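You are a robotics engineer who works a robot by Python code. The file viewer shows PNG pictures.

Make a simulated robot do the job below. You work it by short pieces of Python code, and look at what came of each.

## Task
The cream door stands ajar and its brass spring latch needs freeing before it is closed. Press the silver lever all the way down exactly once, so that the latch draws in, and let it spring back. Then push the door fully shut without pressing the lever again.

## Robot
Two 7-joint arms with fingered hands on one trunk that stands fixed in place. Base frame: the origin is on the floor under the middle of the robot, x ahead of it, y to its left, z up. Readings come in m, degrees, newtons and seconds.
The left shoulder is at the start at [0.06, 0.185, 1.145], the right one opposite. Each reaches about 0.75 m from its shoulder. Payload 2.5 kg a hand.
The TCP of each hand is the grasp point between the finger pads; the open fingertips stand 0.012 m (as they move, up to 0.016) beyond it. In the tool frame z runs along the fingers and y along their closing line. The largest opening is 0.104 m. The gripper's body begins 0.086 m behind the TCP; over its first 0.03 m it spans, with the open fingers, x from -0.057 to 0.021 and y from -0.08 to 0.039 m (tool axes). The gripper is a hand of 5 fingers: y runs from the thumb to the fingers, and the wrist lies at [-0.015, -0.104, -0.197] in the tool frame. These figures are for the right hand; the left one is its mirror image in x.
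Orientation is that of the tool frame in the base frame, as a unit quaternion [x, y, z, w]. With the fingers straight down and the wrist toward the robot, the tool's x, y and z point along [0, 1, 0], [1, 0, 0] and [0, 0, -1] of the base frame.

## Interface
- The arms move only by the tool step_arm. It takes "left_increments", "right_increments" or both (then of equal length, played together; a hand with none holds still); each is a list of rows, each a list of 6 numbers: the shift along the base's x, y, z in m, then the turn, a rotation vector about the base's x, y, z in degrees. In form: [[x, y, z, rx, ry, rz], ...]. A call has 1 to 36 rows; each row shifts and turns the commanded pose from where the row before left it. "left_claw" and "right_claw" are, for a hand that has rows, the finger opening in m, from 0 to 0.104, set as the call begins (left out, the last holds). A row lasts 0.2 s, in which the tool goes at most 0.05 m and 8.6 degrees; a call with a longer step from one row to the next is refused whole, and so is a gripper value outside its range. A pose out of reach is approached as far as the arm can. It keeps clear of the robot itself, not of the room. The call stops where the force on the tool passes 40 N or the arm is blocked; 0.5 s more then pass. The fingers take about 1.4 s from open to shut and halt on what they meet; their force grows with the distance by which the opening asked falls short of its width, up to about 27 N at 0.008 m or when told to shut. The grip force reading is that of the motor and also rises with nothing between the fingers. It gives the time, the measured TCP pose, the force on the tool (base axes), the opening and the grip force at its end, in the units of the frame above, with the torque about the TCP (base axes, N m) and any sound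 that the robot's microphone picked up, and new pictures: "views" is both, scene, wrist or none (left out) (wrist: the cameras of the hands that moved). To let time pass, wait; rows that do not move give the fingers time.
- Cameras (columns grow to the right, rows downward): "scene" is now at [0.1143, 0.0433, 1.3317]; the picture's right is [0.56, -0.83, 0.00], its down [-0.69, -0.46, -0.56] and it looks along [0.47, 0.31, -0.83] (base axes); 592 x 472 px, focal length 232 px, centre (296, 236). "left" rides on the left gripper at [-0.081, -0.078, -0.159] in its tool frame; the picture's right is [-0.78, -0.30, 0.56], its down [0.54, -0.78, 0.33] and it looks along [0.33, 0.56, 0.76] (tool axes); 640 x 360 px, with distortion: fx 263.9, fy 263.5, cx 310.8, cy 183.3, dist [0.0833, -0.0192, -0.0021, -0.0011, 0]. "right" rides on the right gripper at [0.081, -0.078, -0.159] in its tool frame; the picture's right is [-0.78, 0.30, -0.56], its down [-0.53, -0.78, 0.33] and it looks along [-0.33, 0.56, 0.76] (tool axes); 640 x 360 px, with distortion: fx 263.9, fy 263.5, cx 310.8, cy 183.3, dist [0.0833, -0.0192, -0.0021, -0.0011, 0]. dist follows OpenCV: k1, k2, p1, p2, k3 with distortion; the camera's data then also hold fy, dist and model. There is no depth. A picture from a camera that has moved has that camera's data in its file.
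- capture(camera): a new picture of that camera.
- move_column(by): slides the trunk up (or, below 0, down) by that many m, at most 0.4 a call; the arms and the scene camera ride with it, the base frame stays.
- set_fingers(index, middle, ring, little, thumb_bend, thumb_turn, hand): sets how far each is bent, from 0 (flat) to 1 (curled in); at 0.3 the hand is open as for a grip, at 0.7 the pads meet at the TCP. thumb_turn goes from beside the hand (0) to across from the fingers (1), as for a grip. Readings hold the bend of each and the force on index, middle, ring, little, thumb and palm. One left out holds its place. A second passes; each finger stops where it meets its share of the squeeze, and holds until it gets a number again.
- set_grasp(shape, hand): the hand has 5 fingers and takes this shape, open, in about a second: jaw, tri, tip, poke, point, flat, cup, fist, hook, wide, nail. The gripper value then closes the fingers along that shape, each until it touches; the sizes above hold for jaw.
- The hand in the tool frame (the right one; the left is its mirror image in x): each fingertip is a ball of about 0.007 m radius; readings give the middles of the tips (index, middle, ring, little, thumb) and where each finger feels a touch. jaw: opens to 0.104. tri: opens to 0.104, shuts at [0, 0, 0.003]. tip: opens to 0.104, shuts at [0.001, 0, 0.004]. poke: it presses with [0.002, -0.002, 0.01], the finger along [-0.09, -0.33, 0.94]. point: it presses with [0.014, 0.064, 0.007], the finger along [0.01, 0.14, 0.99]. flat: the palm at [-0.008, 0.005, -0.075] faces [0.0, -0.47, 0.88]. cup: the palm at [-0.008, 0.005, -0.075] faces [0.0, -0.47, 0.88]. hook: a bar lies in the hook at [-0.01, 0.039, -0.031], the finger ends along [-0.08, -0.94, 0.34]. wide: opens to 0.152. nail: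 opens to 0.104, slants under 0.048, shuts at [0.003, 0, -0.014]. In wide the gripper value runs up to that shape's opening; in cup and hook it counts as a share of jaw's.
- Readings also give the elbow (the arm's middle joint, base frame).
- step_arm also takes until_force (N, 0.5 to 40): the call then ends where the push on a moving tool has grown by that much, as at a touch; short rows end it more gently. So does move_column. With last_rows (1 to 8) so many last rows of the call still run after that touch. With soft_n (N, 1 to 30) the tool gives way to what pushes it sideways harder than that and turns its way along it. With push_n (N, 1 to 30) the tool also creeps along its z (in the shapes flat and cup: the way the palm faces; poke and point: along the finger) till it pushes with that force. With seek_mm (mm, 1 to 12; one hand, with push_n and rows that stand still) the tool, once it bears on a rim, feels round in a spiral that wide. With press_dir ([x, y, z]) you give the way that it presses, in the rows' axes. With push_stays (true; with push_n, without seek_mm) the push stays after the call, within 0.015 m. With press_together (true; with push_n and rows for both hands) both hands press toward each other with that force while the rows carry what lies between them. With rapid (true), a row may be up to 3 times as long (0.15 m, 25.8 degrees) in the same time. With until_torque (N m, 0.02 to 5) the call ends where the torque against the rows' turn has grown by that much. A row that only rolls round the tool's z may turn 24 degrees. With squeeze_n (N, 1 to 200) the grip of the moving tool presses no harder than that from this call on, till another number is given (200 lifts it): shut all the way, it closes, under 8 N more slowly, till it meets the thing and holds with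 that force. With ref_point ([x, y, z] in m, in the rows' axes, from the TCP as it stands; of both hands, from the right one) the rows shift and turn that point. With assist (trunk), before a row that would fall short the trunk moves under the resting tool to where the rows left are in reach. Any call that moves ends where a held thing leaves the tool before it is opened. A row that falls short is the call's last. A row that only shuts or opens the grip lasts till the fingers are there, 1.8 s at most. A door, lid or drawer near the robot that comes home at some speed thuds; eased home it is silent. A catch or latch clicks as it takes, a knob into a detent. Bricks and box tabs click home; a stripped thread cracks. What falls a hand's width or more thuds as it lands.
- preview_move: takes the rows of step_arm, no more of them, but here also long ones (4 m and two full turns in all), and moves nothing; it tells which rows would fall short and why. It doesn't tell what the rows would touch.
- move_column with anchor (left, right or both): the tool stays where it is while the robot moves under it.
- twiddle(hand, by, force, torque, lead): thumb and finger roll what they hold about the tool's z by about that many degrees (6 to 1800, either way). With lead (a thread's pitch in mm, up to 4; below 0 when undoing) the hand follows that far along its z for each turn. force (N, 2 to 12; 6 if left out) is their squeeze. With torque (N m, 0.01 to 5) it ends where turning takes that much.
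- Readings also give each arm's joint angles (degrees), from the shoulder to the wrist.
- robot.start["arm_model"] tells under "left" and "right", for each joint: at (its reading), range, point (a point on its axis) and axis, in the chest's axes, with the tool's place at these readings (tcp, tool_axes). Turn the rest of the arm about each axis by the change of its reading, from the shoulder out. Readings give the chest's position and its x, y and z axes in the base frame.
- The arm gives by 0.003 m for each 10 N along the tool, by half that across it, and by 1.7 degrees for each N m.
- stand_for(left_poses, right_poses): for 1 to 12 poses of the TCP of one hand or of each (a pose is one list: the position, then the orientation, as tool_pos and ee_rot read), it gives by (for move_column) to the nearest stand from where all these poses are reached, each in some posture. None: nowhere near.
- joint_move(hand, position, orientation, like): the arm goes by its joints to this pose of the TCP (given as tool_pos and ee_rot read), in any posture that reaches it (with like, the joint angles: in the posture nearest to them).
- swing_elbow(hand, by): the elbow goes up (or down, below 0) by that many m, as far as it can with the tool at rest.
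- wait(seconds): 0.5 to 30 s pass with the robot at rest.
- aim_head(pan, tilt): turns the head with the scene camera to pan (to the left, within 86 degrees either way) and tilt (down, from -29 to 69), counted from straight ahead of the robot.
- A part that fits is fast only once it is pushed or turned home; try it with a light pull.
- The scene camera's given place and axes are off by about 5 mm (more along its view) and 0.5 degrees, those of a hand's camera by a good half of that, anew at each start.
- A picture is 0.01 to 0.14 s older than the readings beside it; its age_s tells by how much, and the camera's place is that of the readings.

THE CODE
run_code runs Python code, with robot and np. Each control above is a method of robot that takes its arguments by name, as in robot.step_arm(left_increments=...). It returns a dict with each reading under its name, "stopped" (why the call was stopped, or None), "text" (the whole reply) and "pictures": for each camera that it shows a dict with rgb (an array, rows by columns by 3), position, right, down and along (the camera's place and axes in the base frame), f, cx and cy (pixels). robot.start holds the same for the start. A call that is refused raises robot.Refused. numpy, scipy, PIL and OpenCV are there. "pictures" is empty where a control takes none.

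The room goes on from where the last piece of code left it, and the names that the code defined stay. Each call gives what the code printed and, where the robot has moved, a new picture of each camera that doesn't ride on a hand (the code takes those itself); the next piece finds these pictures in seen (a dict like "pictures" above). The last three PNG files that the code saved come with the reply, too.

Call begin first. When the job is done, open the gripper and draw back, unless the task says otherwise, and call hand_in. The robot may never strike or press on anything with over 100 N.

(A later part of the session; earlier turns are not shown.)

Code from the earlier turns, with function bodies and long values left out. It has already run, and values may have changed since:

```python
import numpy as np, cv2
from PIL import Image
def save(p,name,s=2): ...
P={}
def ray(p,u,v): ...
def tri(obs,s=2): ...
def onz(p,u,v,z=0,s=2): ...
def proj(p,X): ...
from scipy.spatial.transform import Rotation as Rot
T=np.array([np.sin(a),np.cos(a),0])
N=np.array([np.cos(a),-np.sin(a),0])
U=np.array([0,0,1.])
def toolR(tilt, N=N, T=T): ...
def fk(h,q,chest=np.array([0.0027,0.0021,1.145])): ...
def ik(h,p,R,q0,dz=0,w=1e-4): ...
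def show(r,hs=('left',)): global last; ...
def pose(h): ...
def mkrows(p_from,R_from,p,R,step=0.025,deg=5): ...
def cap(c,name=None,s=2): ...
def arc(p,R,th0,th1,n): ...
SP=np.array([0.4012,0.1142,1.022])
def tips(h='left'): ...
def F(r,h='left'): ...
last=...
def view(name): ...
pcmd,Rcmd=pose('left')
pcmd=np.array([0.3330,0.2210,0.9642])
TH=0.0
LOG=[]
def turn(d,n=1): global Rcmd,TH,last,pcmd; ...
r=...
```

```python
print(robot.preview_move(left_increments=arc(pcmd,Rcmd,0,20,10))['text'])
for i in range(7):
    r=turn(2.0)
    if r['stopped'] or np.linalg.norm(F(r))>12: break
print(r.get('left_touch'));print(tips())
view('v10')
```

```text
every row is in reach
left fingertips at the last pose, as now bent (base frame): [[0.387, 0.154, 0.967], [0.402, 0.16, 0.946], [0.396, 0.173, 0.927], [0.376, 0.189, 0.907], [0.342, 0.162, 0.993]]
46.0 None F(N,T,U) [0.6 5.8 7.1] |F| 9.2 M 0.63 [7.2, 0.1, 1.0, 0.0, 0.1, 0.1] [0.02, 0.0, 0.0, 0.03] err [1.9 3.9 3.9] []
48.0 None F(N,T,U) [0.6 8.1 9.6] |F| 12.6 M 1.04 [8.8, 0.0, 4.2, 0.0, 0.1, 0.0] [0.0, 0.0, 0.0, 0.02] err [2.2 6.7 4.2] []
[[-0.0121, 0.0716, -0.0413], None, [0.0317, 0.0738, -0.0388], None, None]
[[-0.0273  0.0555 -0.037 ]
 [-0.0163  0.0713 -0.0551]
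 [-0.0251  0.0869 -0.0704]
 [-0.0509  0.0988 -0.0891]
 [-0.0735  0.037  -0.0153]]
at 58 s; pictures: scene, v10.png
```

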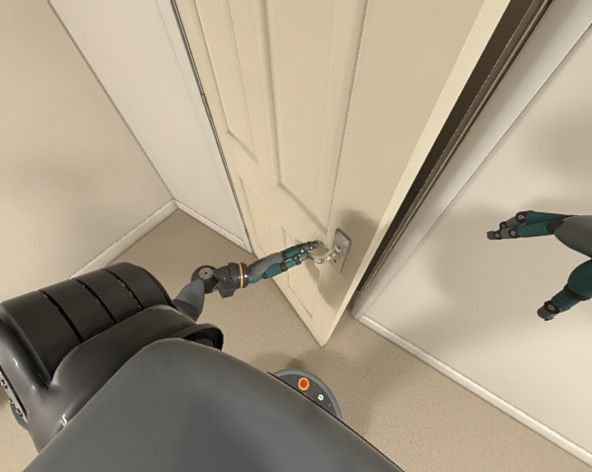

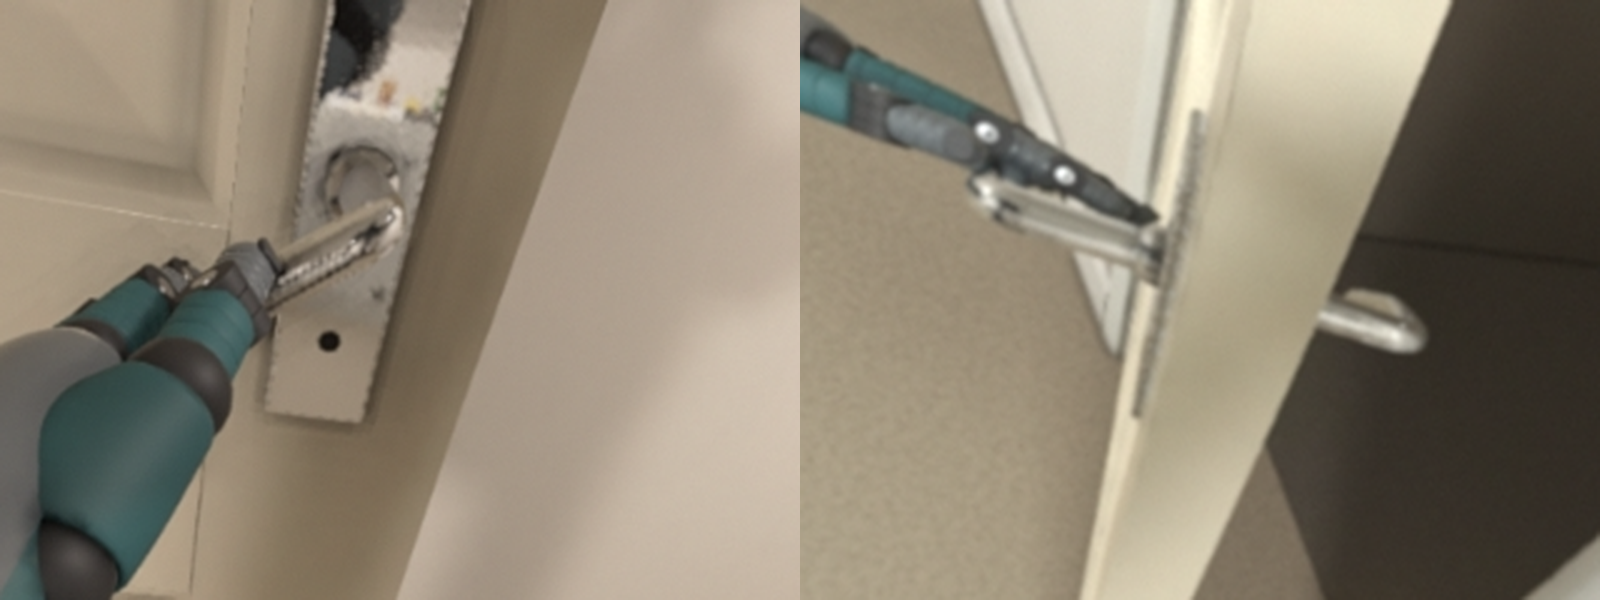

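```python
rows=arc(pcmd,Rcmd,0,-48,12)+[[0,0,0.008,0,0,0]]*4
t=robot.preview_move(left_increments=rows)['text'];print(t)
if t.startswith('every'):
    r=robot.step_arm(left_increments=rows+[[0]*6]*3); last=r; print(r['text'])
    print(tips()); view('v11')
```

```text
every row is in reach
left fingertips at the last pose, as now bent (base frame): [[0.4, 0.183, 1.061], [0.418, 0.2, 1.059], [0.417, 0.224, 1.062], [0.4, 0.254, 1.058], [0.346, 0.173, 1.062]]
time_s: 61.8
left_tool_pos: [0.3322, 0.2234, 0.9964]
left_ee_rot: [0.802, 0.554, 0.128, 0.184]
left_contact_force: [-0.2, 0.3, -0.1]
left_mean force: [-0.59, 0.23, 0.06]
left_torque: [-0.01, 0.0, -0.04]
left_grip_width: 0.0962
left_grasp_force: 0.2
left_shape: flat
left_bend: [0.01, 0.0, 0.0, 0.03, 0.7, 0.0]
left_finger forces: [0.0, 0.1, 0.1, 0.1, 0.0, 0.0]
left_fingertips: [[-0.0123, 0.096, -0.0239], [0.0117, 0.106, -0.0192], [0.0332, 0.098, -0.0242], [0.0552, 0.0739, -0.0328], [-0.041, 0.0561, -0.0468]]
left_joint angles: [-37.4, 16.2, 26.0, 137.3, 59.3, -48.7, -33.7]
left_elbow: [-0.084, 0.2675, 1.0794]
right_tool_pos: [0.4133, -0.1398, 1.1748]
right_ee_rot: [0.394, 0.916, 0.064, 0.023]
right_contact_force: [-0.2, 0.4, 0.4]
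right_mean force: [-0.05, 0.09, -0.01]
right_torque: [0.01, 0.02, 0.0]
right_grip_width: 0.1034
right_grasp_force: 0.2
right_shape: jaw
right_bend: [0.3, 0.3, 0.3, 0.3, 0.3, 0.97]
right_finger forces: [0.1, 0.0, 0.1, 0.1, 0.0, 0.0]
right_fingertips: [[0.0062, 0.0579, 0.0026], [-0.0106, 0.0582, 0.0041], [-0.0283, 0.0588, -0.0004], [-0.0428, 0.057, -0.0189], [-0.0001, -0.0587, 0.0022]]
right_joint angles: [98.7, 71.0, -84.9, 124.3, -89.0, 55.2, -167.0]
right_elbow: [0.1625, -0.4327, 1.3139]
left joints allow a turn about the tool's z of: [250.0, -20.0]
trunk travel left (down, up): [-0.849, 0.001]
chest position: [0.0018, 0.0003, 1.2943]
chest axes: [[1.0, 0.0, -0.0018], [0.0, 1.0, 0.0003], [0.0018, -0.0003, 1.0]]
head pan, tilt: [33.9, 55.6]
heard: thud
[[-0.027   0.0655  0.0378]
 [-0.0159  0.0894  0.038 ]
 [-0.0252  0.1109  0.039 ]
 [-0.0505  0.133   0.0363]
 [-0.073   0.0369  0.0409]]
at 62 s; pictures: scene, v11.png
```

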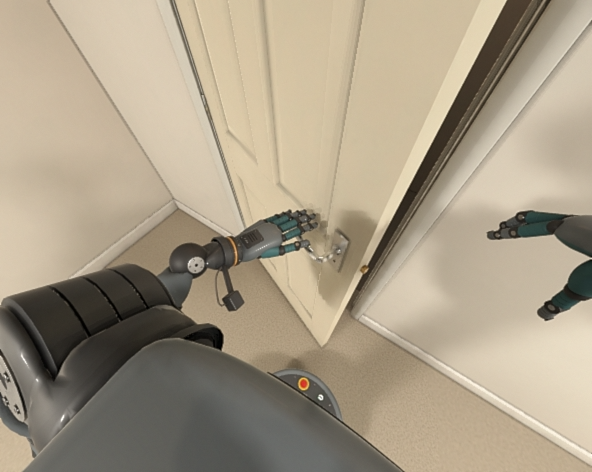

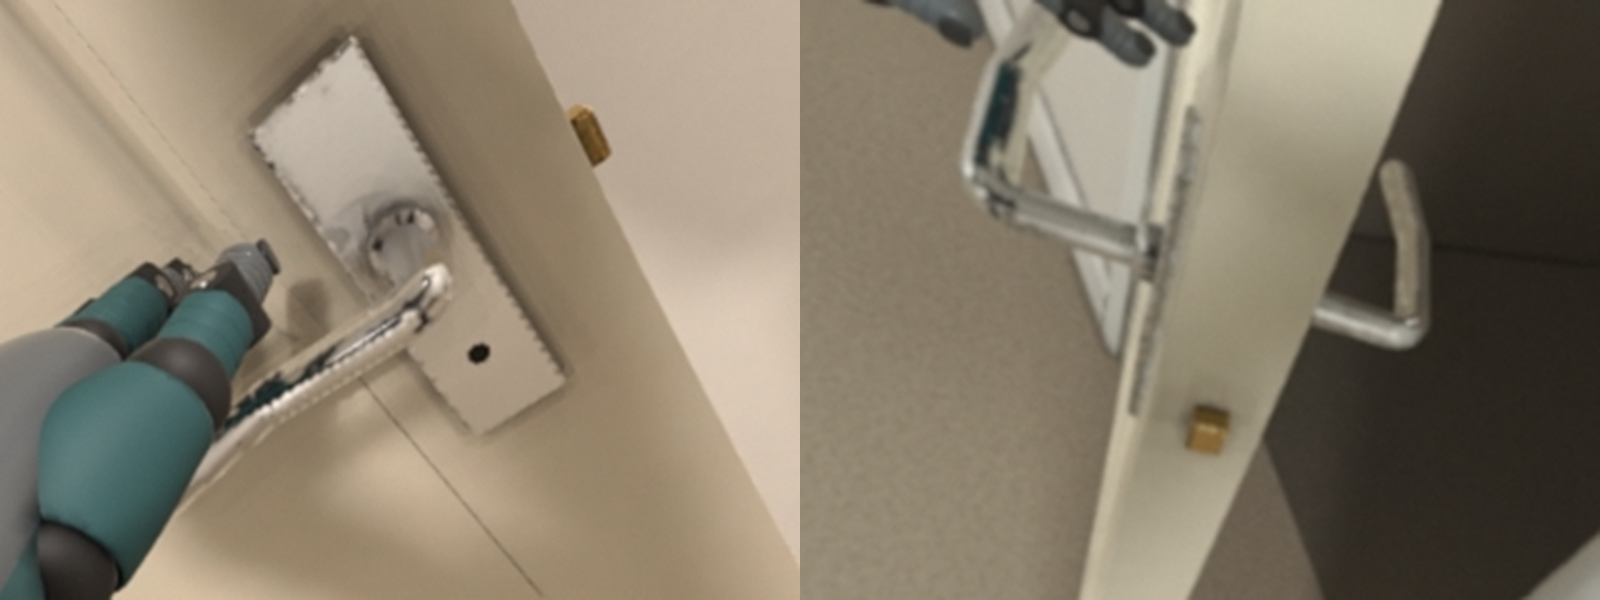

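```python
pc,Rc=pose('left')
WO=np.array([0.015,-0.104,-0.197])
wr=pc+Rc.apply(WO); print('wrist',wr)
wr1=wr-0.015*N+0.015*T
rows=mkrows(pc,Rc,pc-0.015*N+0.015*T,Rc,0.01)
p_prev=pc-0.015*N+0.015*T; R_prev=Rc
n=12
for i in range(1,n+1):
    Rn=toolR(26+(82-26)*i/n); w=wr1+np.array([0,0,-0.025])*max(0,(i-4))/(n-4)
    pn=w-Rn.apply(WO)
    rows.append(list(map(float,np.r_[pn-p_prev,(Rn*R_prev.inv()).as_rotvec(degrees=True)])))
    print(i,((pn+Rn.apply([0.0117,0.106,-0.0192])-SP)@np.c_[N,T,U]).round(3))
    p_prev,R_prev=pn,Rn
t=robot.preview_move(left_increments=rows)['text'];print(t)
if t.startswith('every'):
    r=robot.step_arm(left_increments=rows); show(r); print(r['text'].split('\n')[-2:])
    print(tips()); cap('left','left12')
```

```text
wrist [0.1694385  0.30076728 1.12820667]
1 [-0.026  0.105  0.06 ]
2 [-0.023  0.105  0.083]
3 [-0.022  0.105  0.105]
4 [-0.023  0.105  0.127]
5 [-0.026  0.105  0.147]
6 [-0.03   0.105  0.165]
7 [-0.036  0.105  0.184]
8 [-0.044  0.105  0.202]
9 [-0.054  0.105  0.219]
10 [-0.065  0.105  0.235]
11 [-0.078  0.105  0.25 ]
12 [-0.092  0.105  0.264]
every row is in reach
left fingertips at the last pose, as now bent (base frame): [[0.338, 0.222, 1.277], [0.352, 0.242, 1.286], [0.354, 0.265, 1.279], [0.35, 0.29, 1.255], [0.302, 0.206, 1.24]]
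t 65.3 stopped None []
left pos [0.3526, 0.2307, 1.1796] rot [0.619, 0.43, 0.376, 0.538] F [0.4, 0.3, 0.0] Tq [-0.01, 0.01, -0.04] ff [0.1, 0.0, 0.0, 0.0, 0.0, 0.0] q [-31.3, 2.0, 35.2, 131.5, 136.2, -44.0, -98.7] elb [-0.0681, 0.2064, 1.056]
['chest axes: [[1.0, 0.0, -0.0018], [0.0, 1.0, 0.0006], [0.0018, -0.0006, 1.0]]', 'head pan, tilt: [33.9, 55.6]']
[[-0.0968  0.0795  0.2559]
 [-0.0908  0.1035  0.2653]
 [-0.0969  0.125   0.2581]
 [-0.1091  0.1452  0.2357]
 [-0.1248  0.0508  0.2195]]
at 65 s; pictures: scene, left12.png
```

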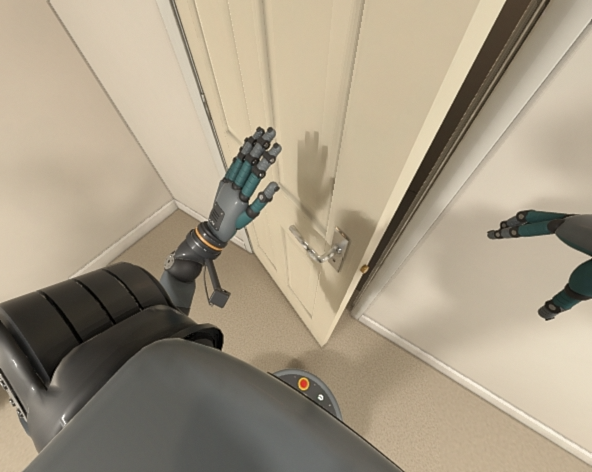

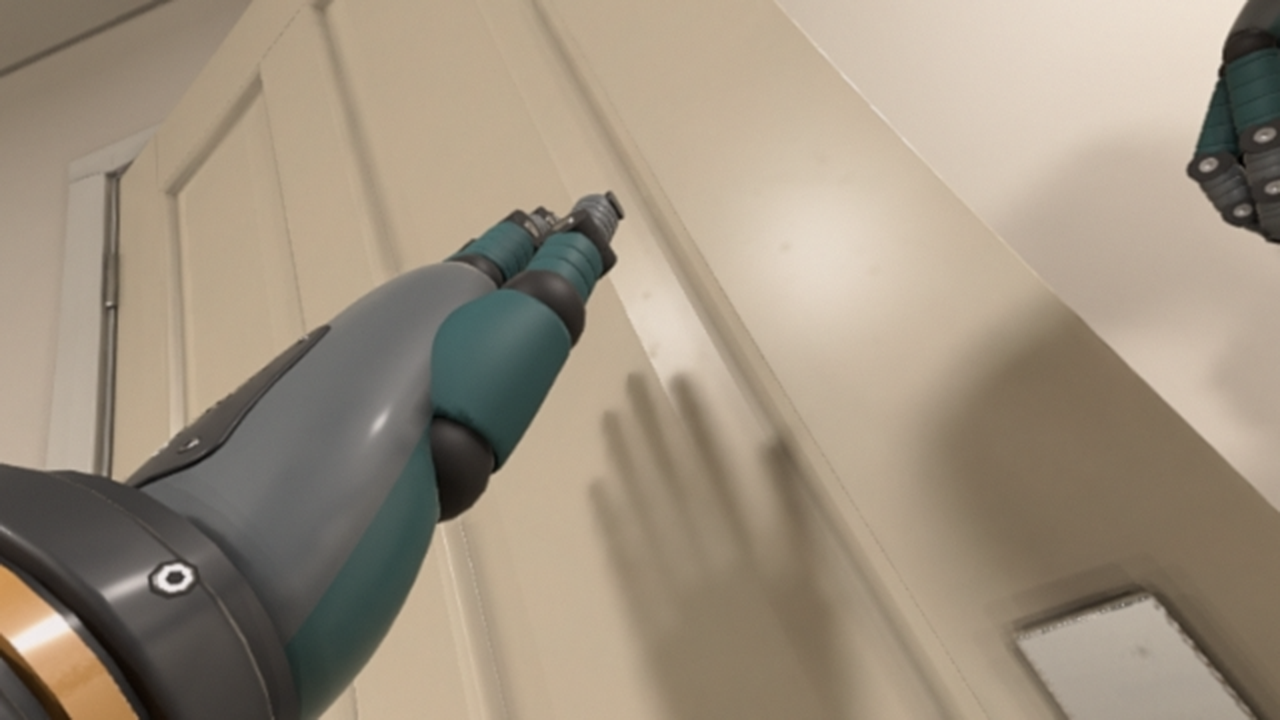

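```python
r=robot.set_grasp(shape='fist',hand='left'); show(r); print(r['left_fingertips'])
H=np.array([0.656,0.785,0])
def darc(p,d,n):
    out=[]
    for i in range(n):
        Q=Rot.from_euler('z',d/n,degrees=True); p2=H+Q.apply(p-H); out.append(list(map(float,np.r_[p2-p,0,0,d/n]))); p=p2
    return out
pc,Rc=pose('left')
rows=mkrows(pc,Rc,pc+0.085*N,Rc,0.01)
print(robot.preview_move(left_increments=rows+darc(pc+0.085*N,24,12))['text'])
r=robot.step_arm(left_increments=rows,until_force=3); show(r); print(((pose('left')[0]-SP)@np.c_[N,T,U]).round(4))
cap('left','left13');cap('right','right13')
```

```text
t 66.2 stopped None []
left pos [0.3526, 0.2305, 1.1791] rot [0.62, 0.431, 0.375, 0.538] F [0.1, -0.9, 0.3] Tq [-0.01, -0.03, 0.0] ff [0.1, 0.0, 0.0, 0.0, 0.0, 0.0] q [-31.4, 2.0, 35.1, 131.5, 136.1, -44.0, -98.7] elb [-0.0681, 0.2064, 1.056]
[[-0.0049, -0.0061, -0.0541], [0.0098, -0.0073, -0.055], [0.0252, -0.01, -0.0599], [0.0376, -0.0099, -0.0621], [-0.0208, 0.02, -0.0204]]
every row is in reach
left fingertips at the last pose, as now bent (base frame): [[0.634, 0.151, 1.18], [0.631, 0.165, 1.179], [0.626, 0.181, 1.177], [0.623, 0.193, 1.177], [0.672, 0.138, 1.201]]
t 70.1 stopped None []
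left pos [0.4305, 0.1996, 1.178] rot [0.62, 0.431, 0.375, 0.538] F [1.0, 0.0, -0.5] Tq [0.0, -0.02, 0.0] ff [0.0, 0.1, 0.0, 0.0, 0.1, 0.0] q [-17.0, 6.8, 21.1, 124.5, 125.7, -32.5, -98.0] elb [-0.0016, 0.2238, 1.0336]
[-0.0025  0.0903  0.156 ]
at 70 s; pictures: scene, left13.png, right13.png
```

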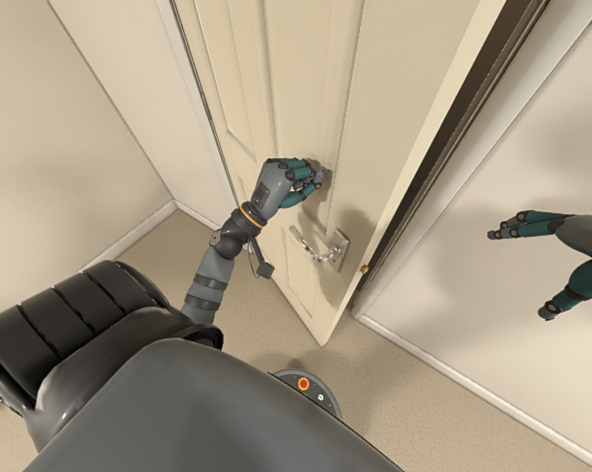

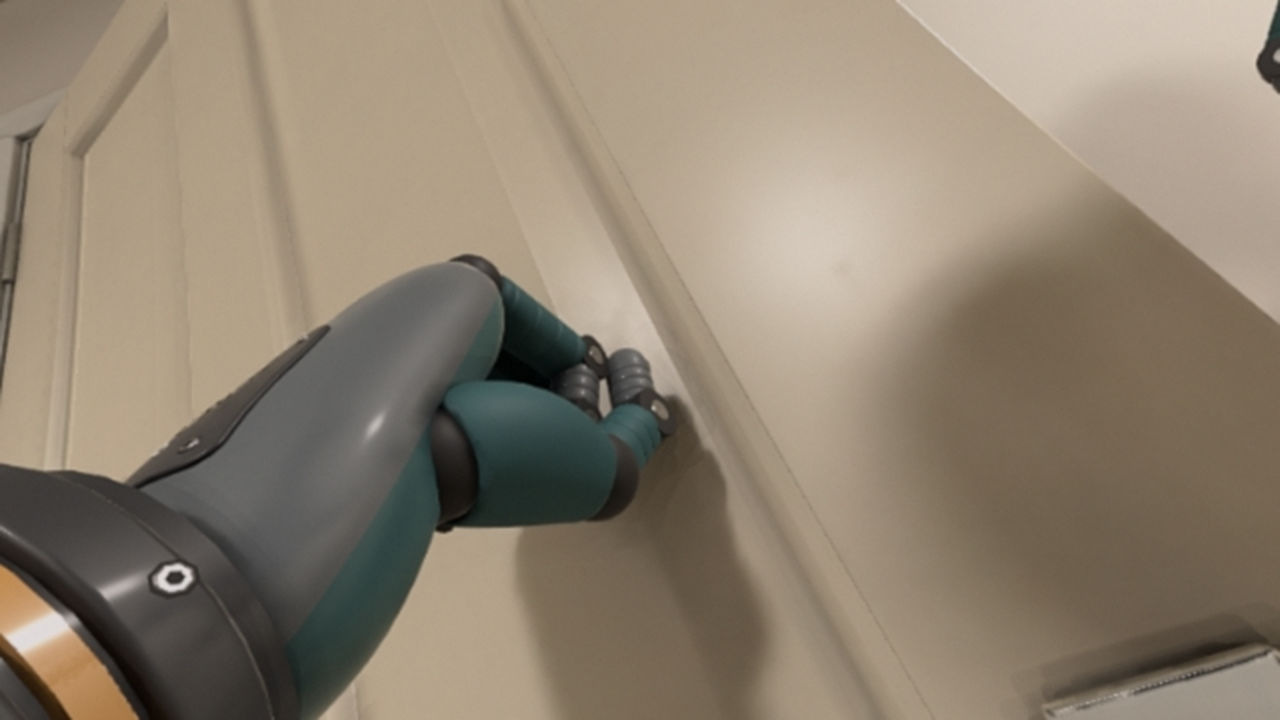

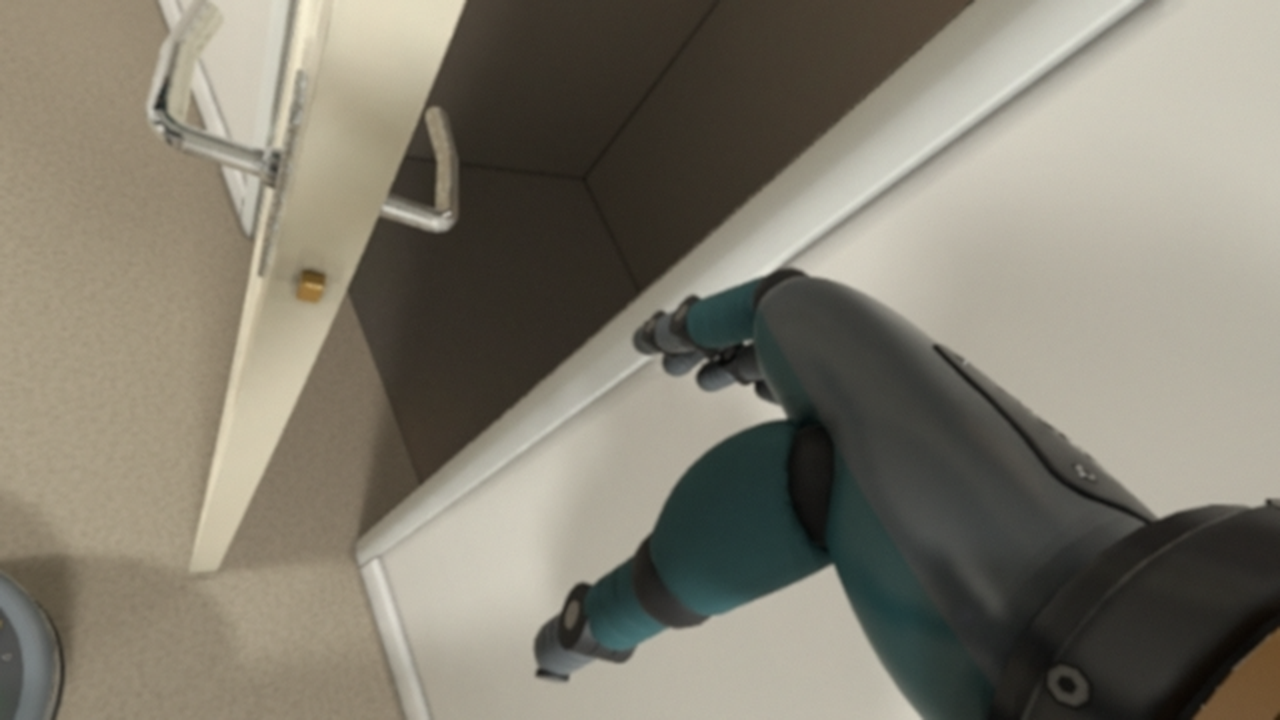

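```python
pc,Rc=pose('left')
r=robot.step_arm(left_increments=darc(pc,15,36),until_force=12); show(r); print(r['text'].split('\n')[-2:], r.get('left_touch'))
cap('left','left14');cap('right','right14')
```

```text
t 78.4 stopped None []
left pos [0.5901, 0.1632, 1.1769] rot [0.558, 0.508, 0.443, 0.484] F [0.6, -0.1, -0.3] Tq [0.02, 0.0, -0.02] ff [0.0, 0.0, 0.0, 0.1, 0.1, 0.0] q [11.6, -1.9, 4.6, 98.9, 132.1, -13.0, -130.6] elb [0.136, 0.1806, 1.0357]
['chest axes: [[1.0, 0.0, -0.0032], [0.0, 1.0, 0.0009], [0.0032, -0.0009, 1.0]]', 'head pan, tilt: [33.9, 55.6]'] None
at 78 s; pictures: scene, left14.png, right14.png
```

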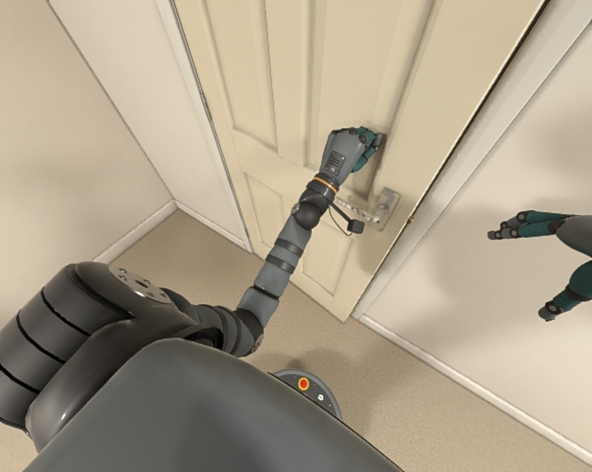

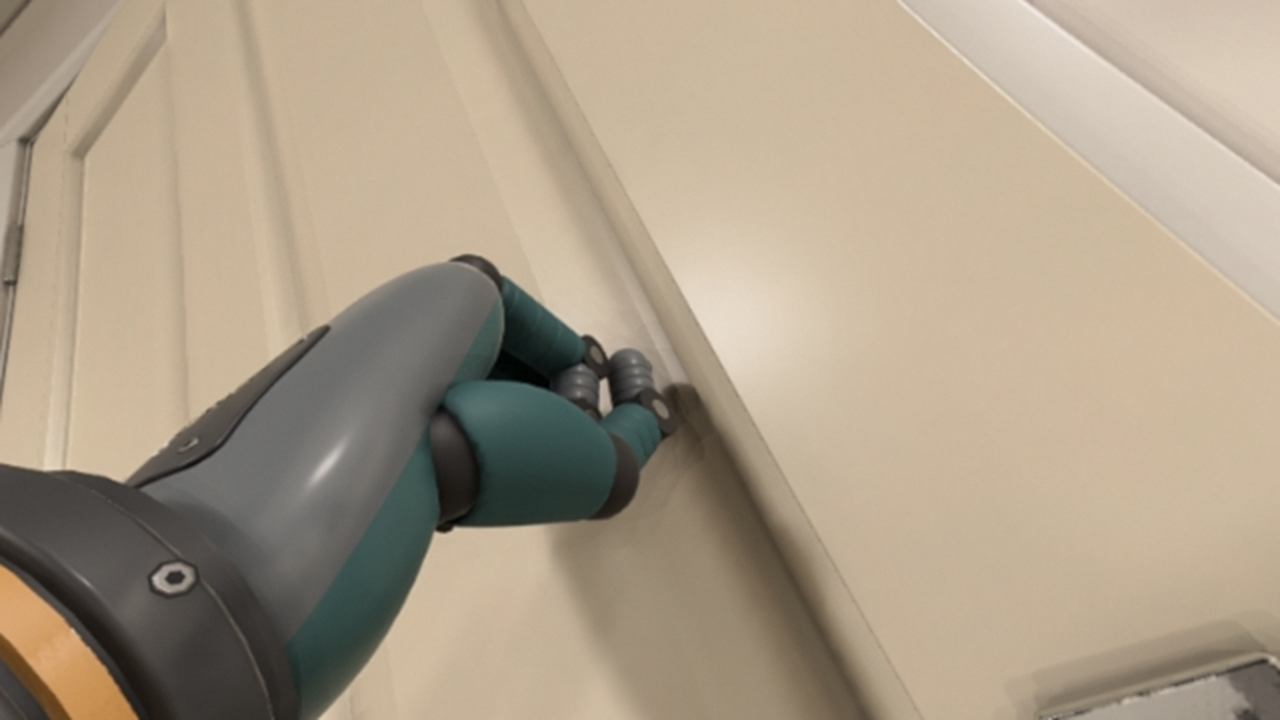

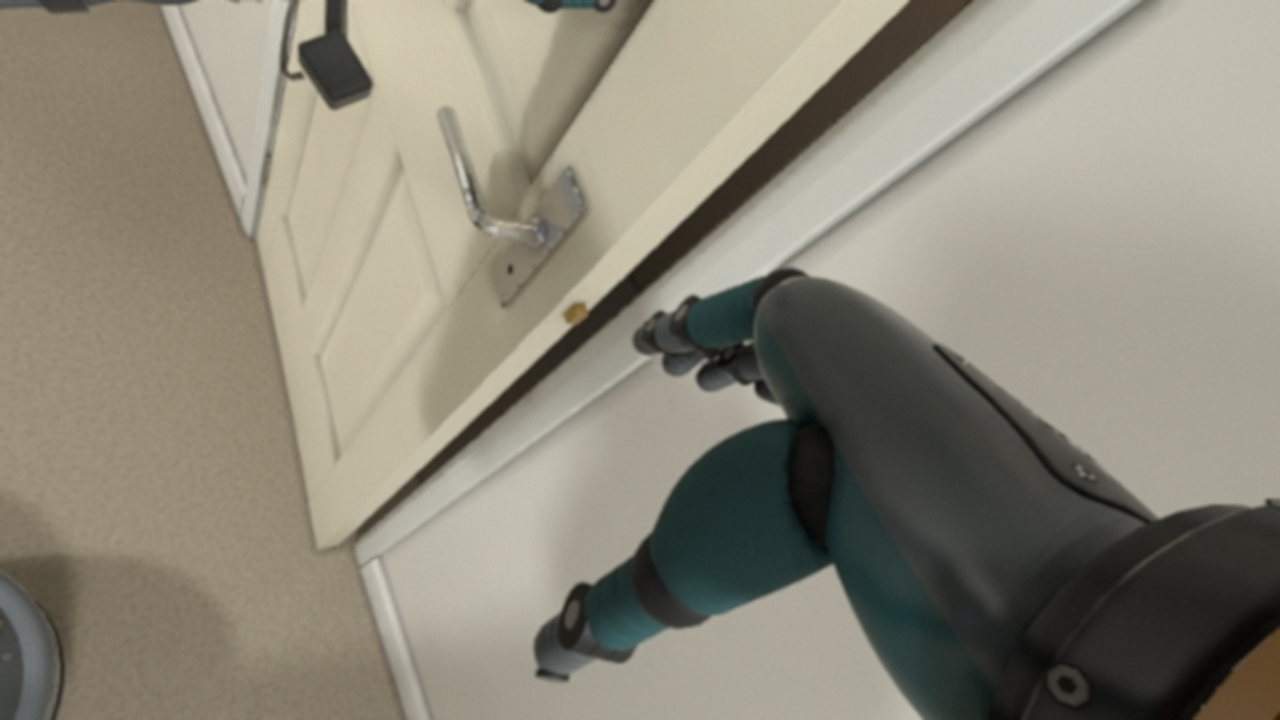

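```python
def heard(r): return [l for l in r['text'].split('\n') if 'heard' in l]
pc,Rc=pose('left')
r=robot.step_arm(left_increments=darc(pc,3.5,12),until_force=10); show(r); print(heard(r))
def push(d=0.003):
    global last
    r=robot.step_arm(left_increments=[[d/2,0,0,0,0,0]]*2+[[0]*6]*3); last=r
    print(r['stopped'],r['left_tool_pos'],F(r),r['left_finger forces'],r['left_bend'][4:],heard(r)); return r
if not r['stopped']:
  for i in range(18):
    r=push()
    if r['stopped'] or np.linalg.norm(F(r))>12 or heard(r): break
cap('left','left15');cap('right','right15')
```

```text
t 81.2 stopped None []
left pos [0.6281, 0.1602, 1.1766] rot [0.544, 0.525, 0.456, 0.47] F [-0.2, -0.9, 0.7] Tq [-0.02, 0.0, 0.01] ff [0.1, 0.0, 0.0, 0.1, 0.0, 0.1] q [19.0, -3.3, 3.1, 88.7, 154.3, -12.5, -156.7] elb [0.1673, 0.1698, 1.0463]
[]
None [0.6305, 0.1596, 1.1769] [-0.41  0.12  0.27] [0.0, 0.0, 0.1, 0.0, 0.6, 0.0] [0.85, 0.85] []
None [0.6346, 0.1584, 1.178] [0.   0.14 0.18] [0.0, 0.0, 0.0, 0.1, 0.0, 0.1] [0.85, 0.85] []
None [0.6364, 0.1602, 1.1776] [-0.23 -0.23  0.16] [0.0, 0.1, 0.1, 0.0, 0.4, 0.0] [0.85, 0.85] []
None [0.6394, 0.1591, 1.1776] [-0.15  0.06 -0.06] [0.1, 0.1, 0.1, 0.0, 0.3, 0.0] [0.85, 0.85] []
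None [0.6433, 0.1587, 1.1766] [-0.16 -0.12  0.  ] [0.1, 0.0, 0.0, 0.0, 0.0, 0.0] [0.85, 0.85] []
None [0.6451, 0.1596, 1.1785] [-2.11 -0.36 -0.14] [0.0, 0.1, 0.0, 0.0, 3.2, 0.0] [0.87, 0.85] []
None [0.6458, 0.1604, 1.1773] [-8.56 -0.68 -3.48] [0.0, 0.0, 0.1, 0.1, 9.0, 0.0] [0.86, 0.85] []
None [0.646, 0.1602, 1.1774] [-14.92  -1.18  -4.47] [0.0, 0.0, 0.0, 0.0, 14.7, 0.0] [0.86, 0.85] []
at 90 s; pictures: scene, left15.png, right15.png
```

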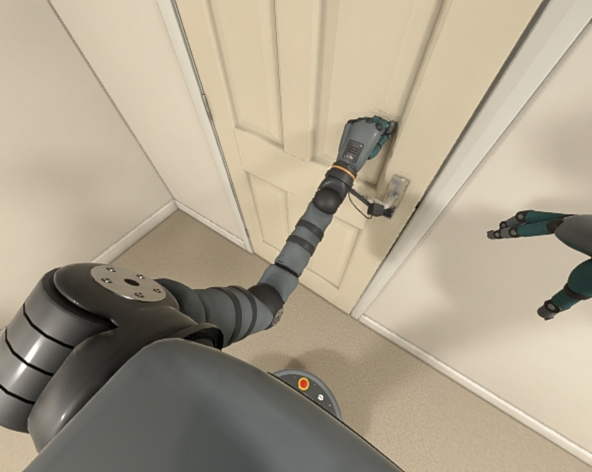

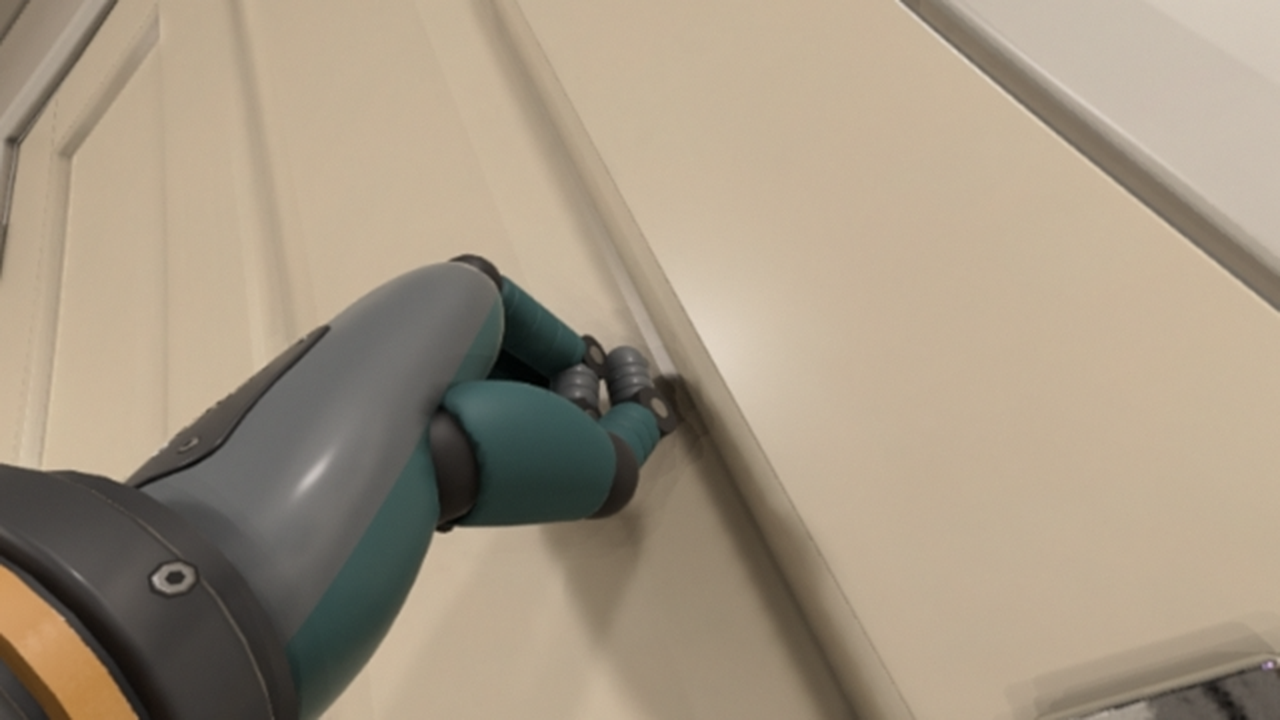

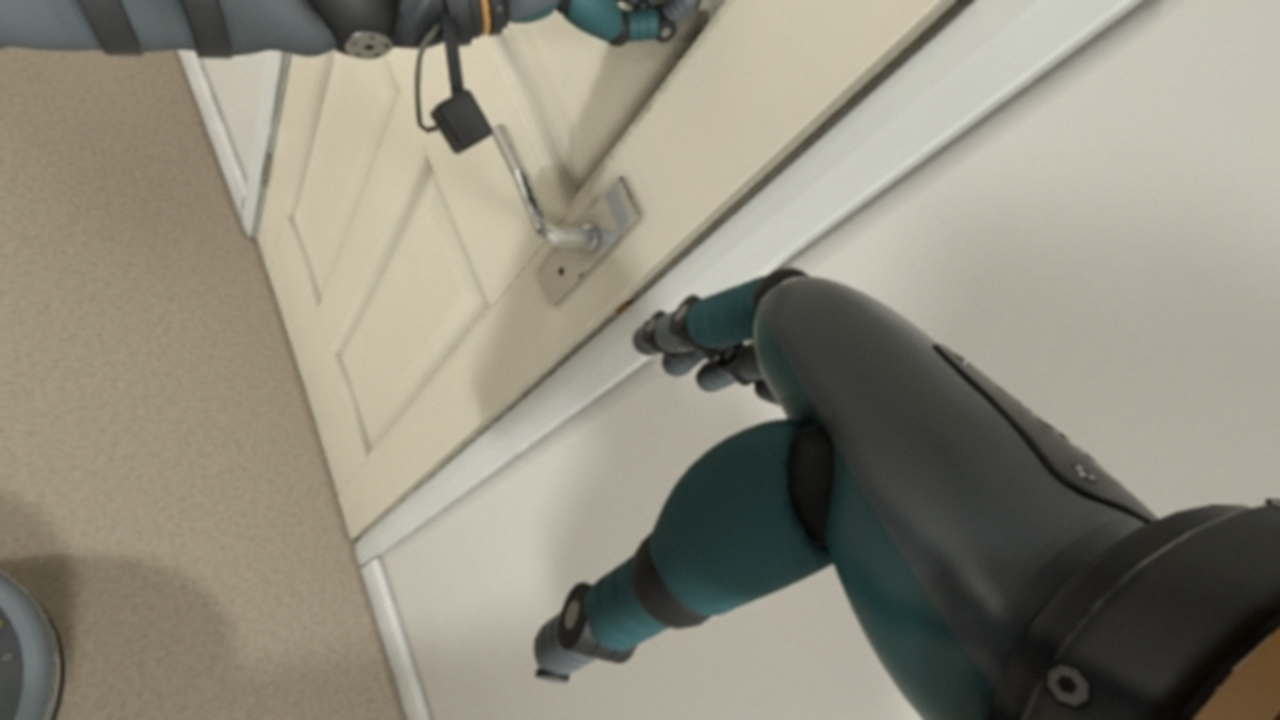

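```python
def zoomR(name):
    p=cap('right');P[name]=p
    Image.fromarray(p['rgb'][70:220,230:400]).resize((1020,900),Image.LANCZOS).save(name+'.png')
zoomR('z15')
for i in range(14):
    r=push(0.002)
    if r['stopped'] or np.linalg.norm(F(r))>29 or heard(r): break
zoomR('z16')
```

```text
None [0.6459, 0.16, 1.1777] [-18.65  -0.64  -6.06] [0.0, 0.0, 0.0, 0.0, 19.4, 0.0] [0.85, 0.85] []
None [0.6463, 0.159, 1.1793] [-20.87  -0.27  -5.62] [0.0, 0.0, 0.0, 0.0, 21.0, 0.1] [0.86, 0.85] []
None [0.6468, 0.1592, 1.1791] [-23.93   0.46  -6.89] [0.1, 0.0, 0.1, 0.1, 23.8, 0.1] [0.87, 0.85] []
None [0.6478, 0.1594, 1.1767] [-25.97   0.04  -7.64] [0.0, 0.0, 0.1, 0.1, 26.3, 0.0] [0.87, 0.85] []
None [0.6486, 0.1583, 1.1766] [-28.75   0.46  -7.43] [0.1, 0.1, 0.1, 0.0, 29.0, 0.0] [0.86, 0.85] []
at 96 s; pictures: scene, z15.png, z16.png
```

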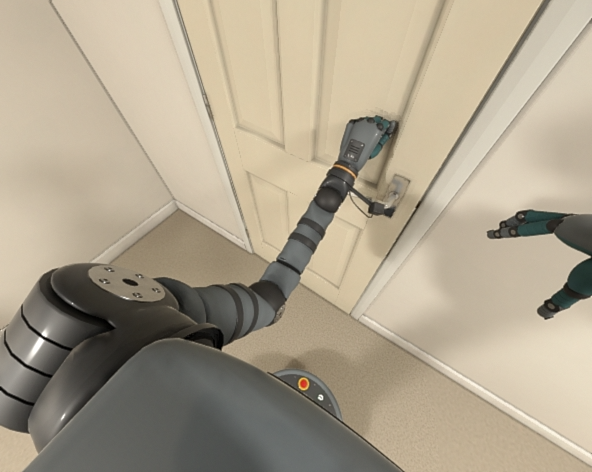

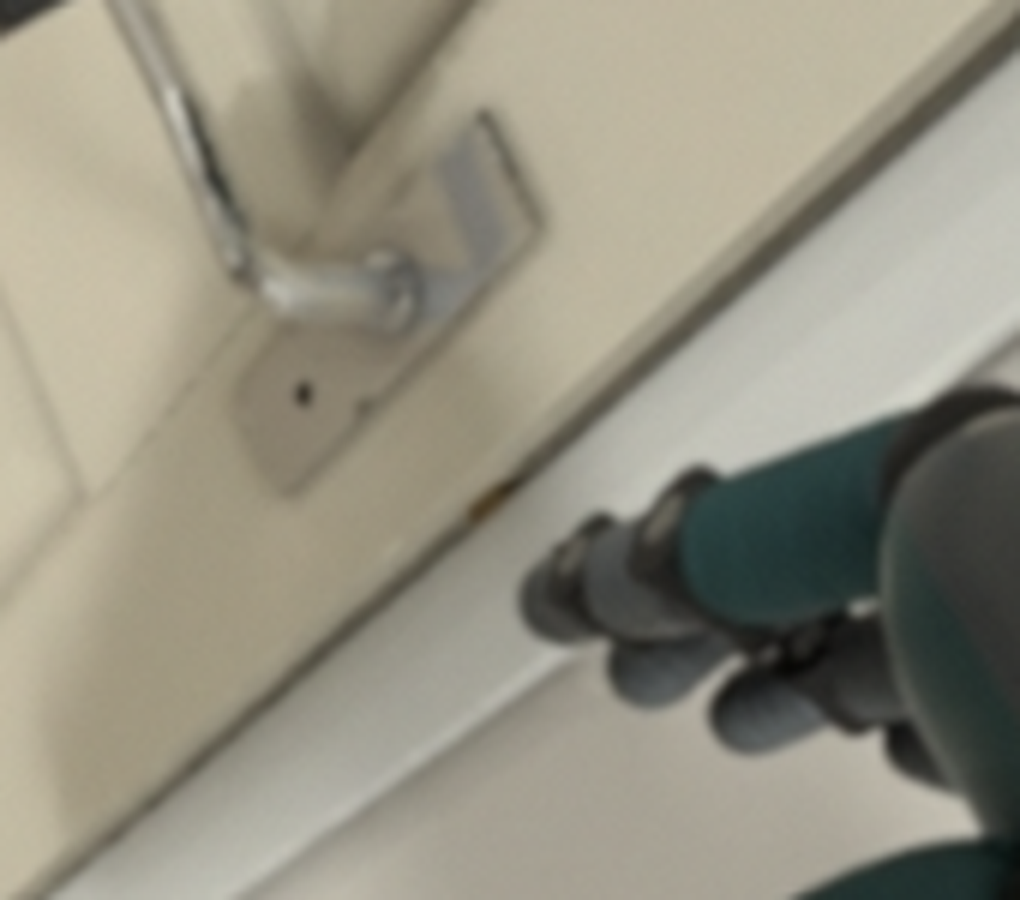

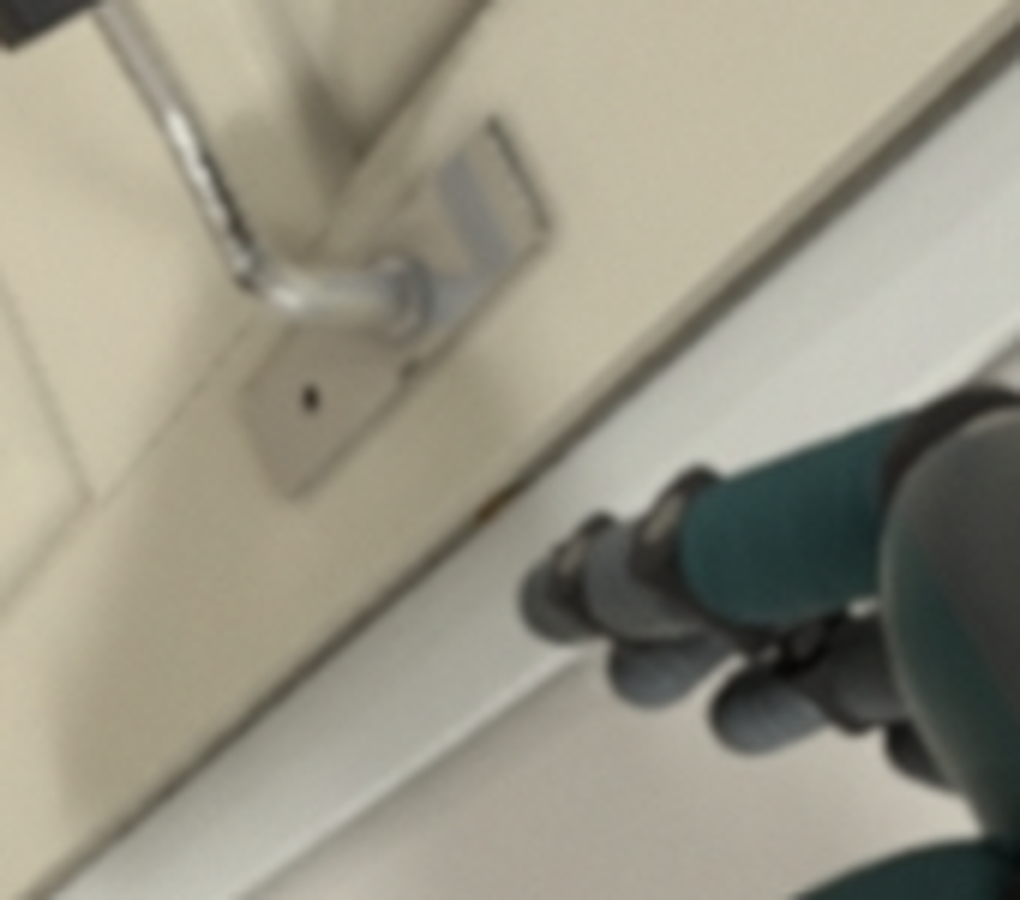

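```python
Z=P['z16']; save(Z,'z16full.png',3)
sc=cap('scene'); P['sc16']=sc
Image.fromarray(sc['rgb'][150:380,170:470]).resize((1200,920),Image.LANCZOS).save('sc16.png')
l=cap('left','left16')
```

```text
at 96 s; pictures: z16full.png, sc16.png, left16.png
```

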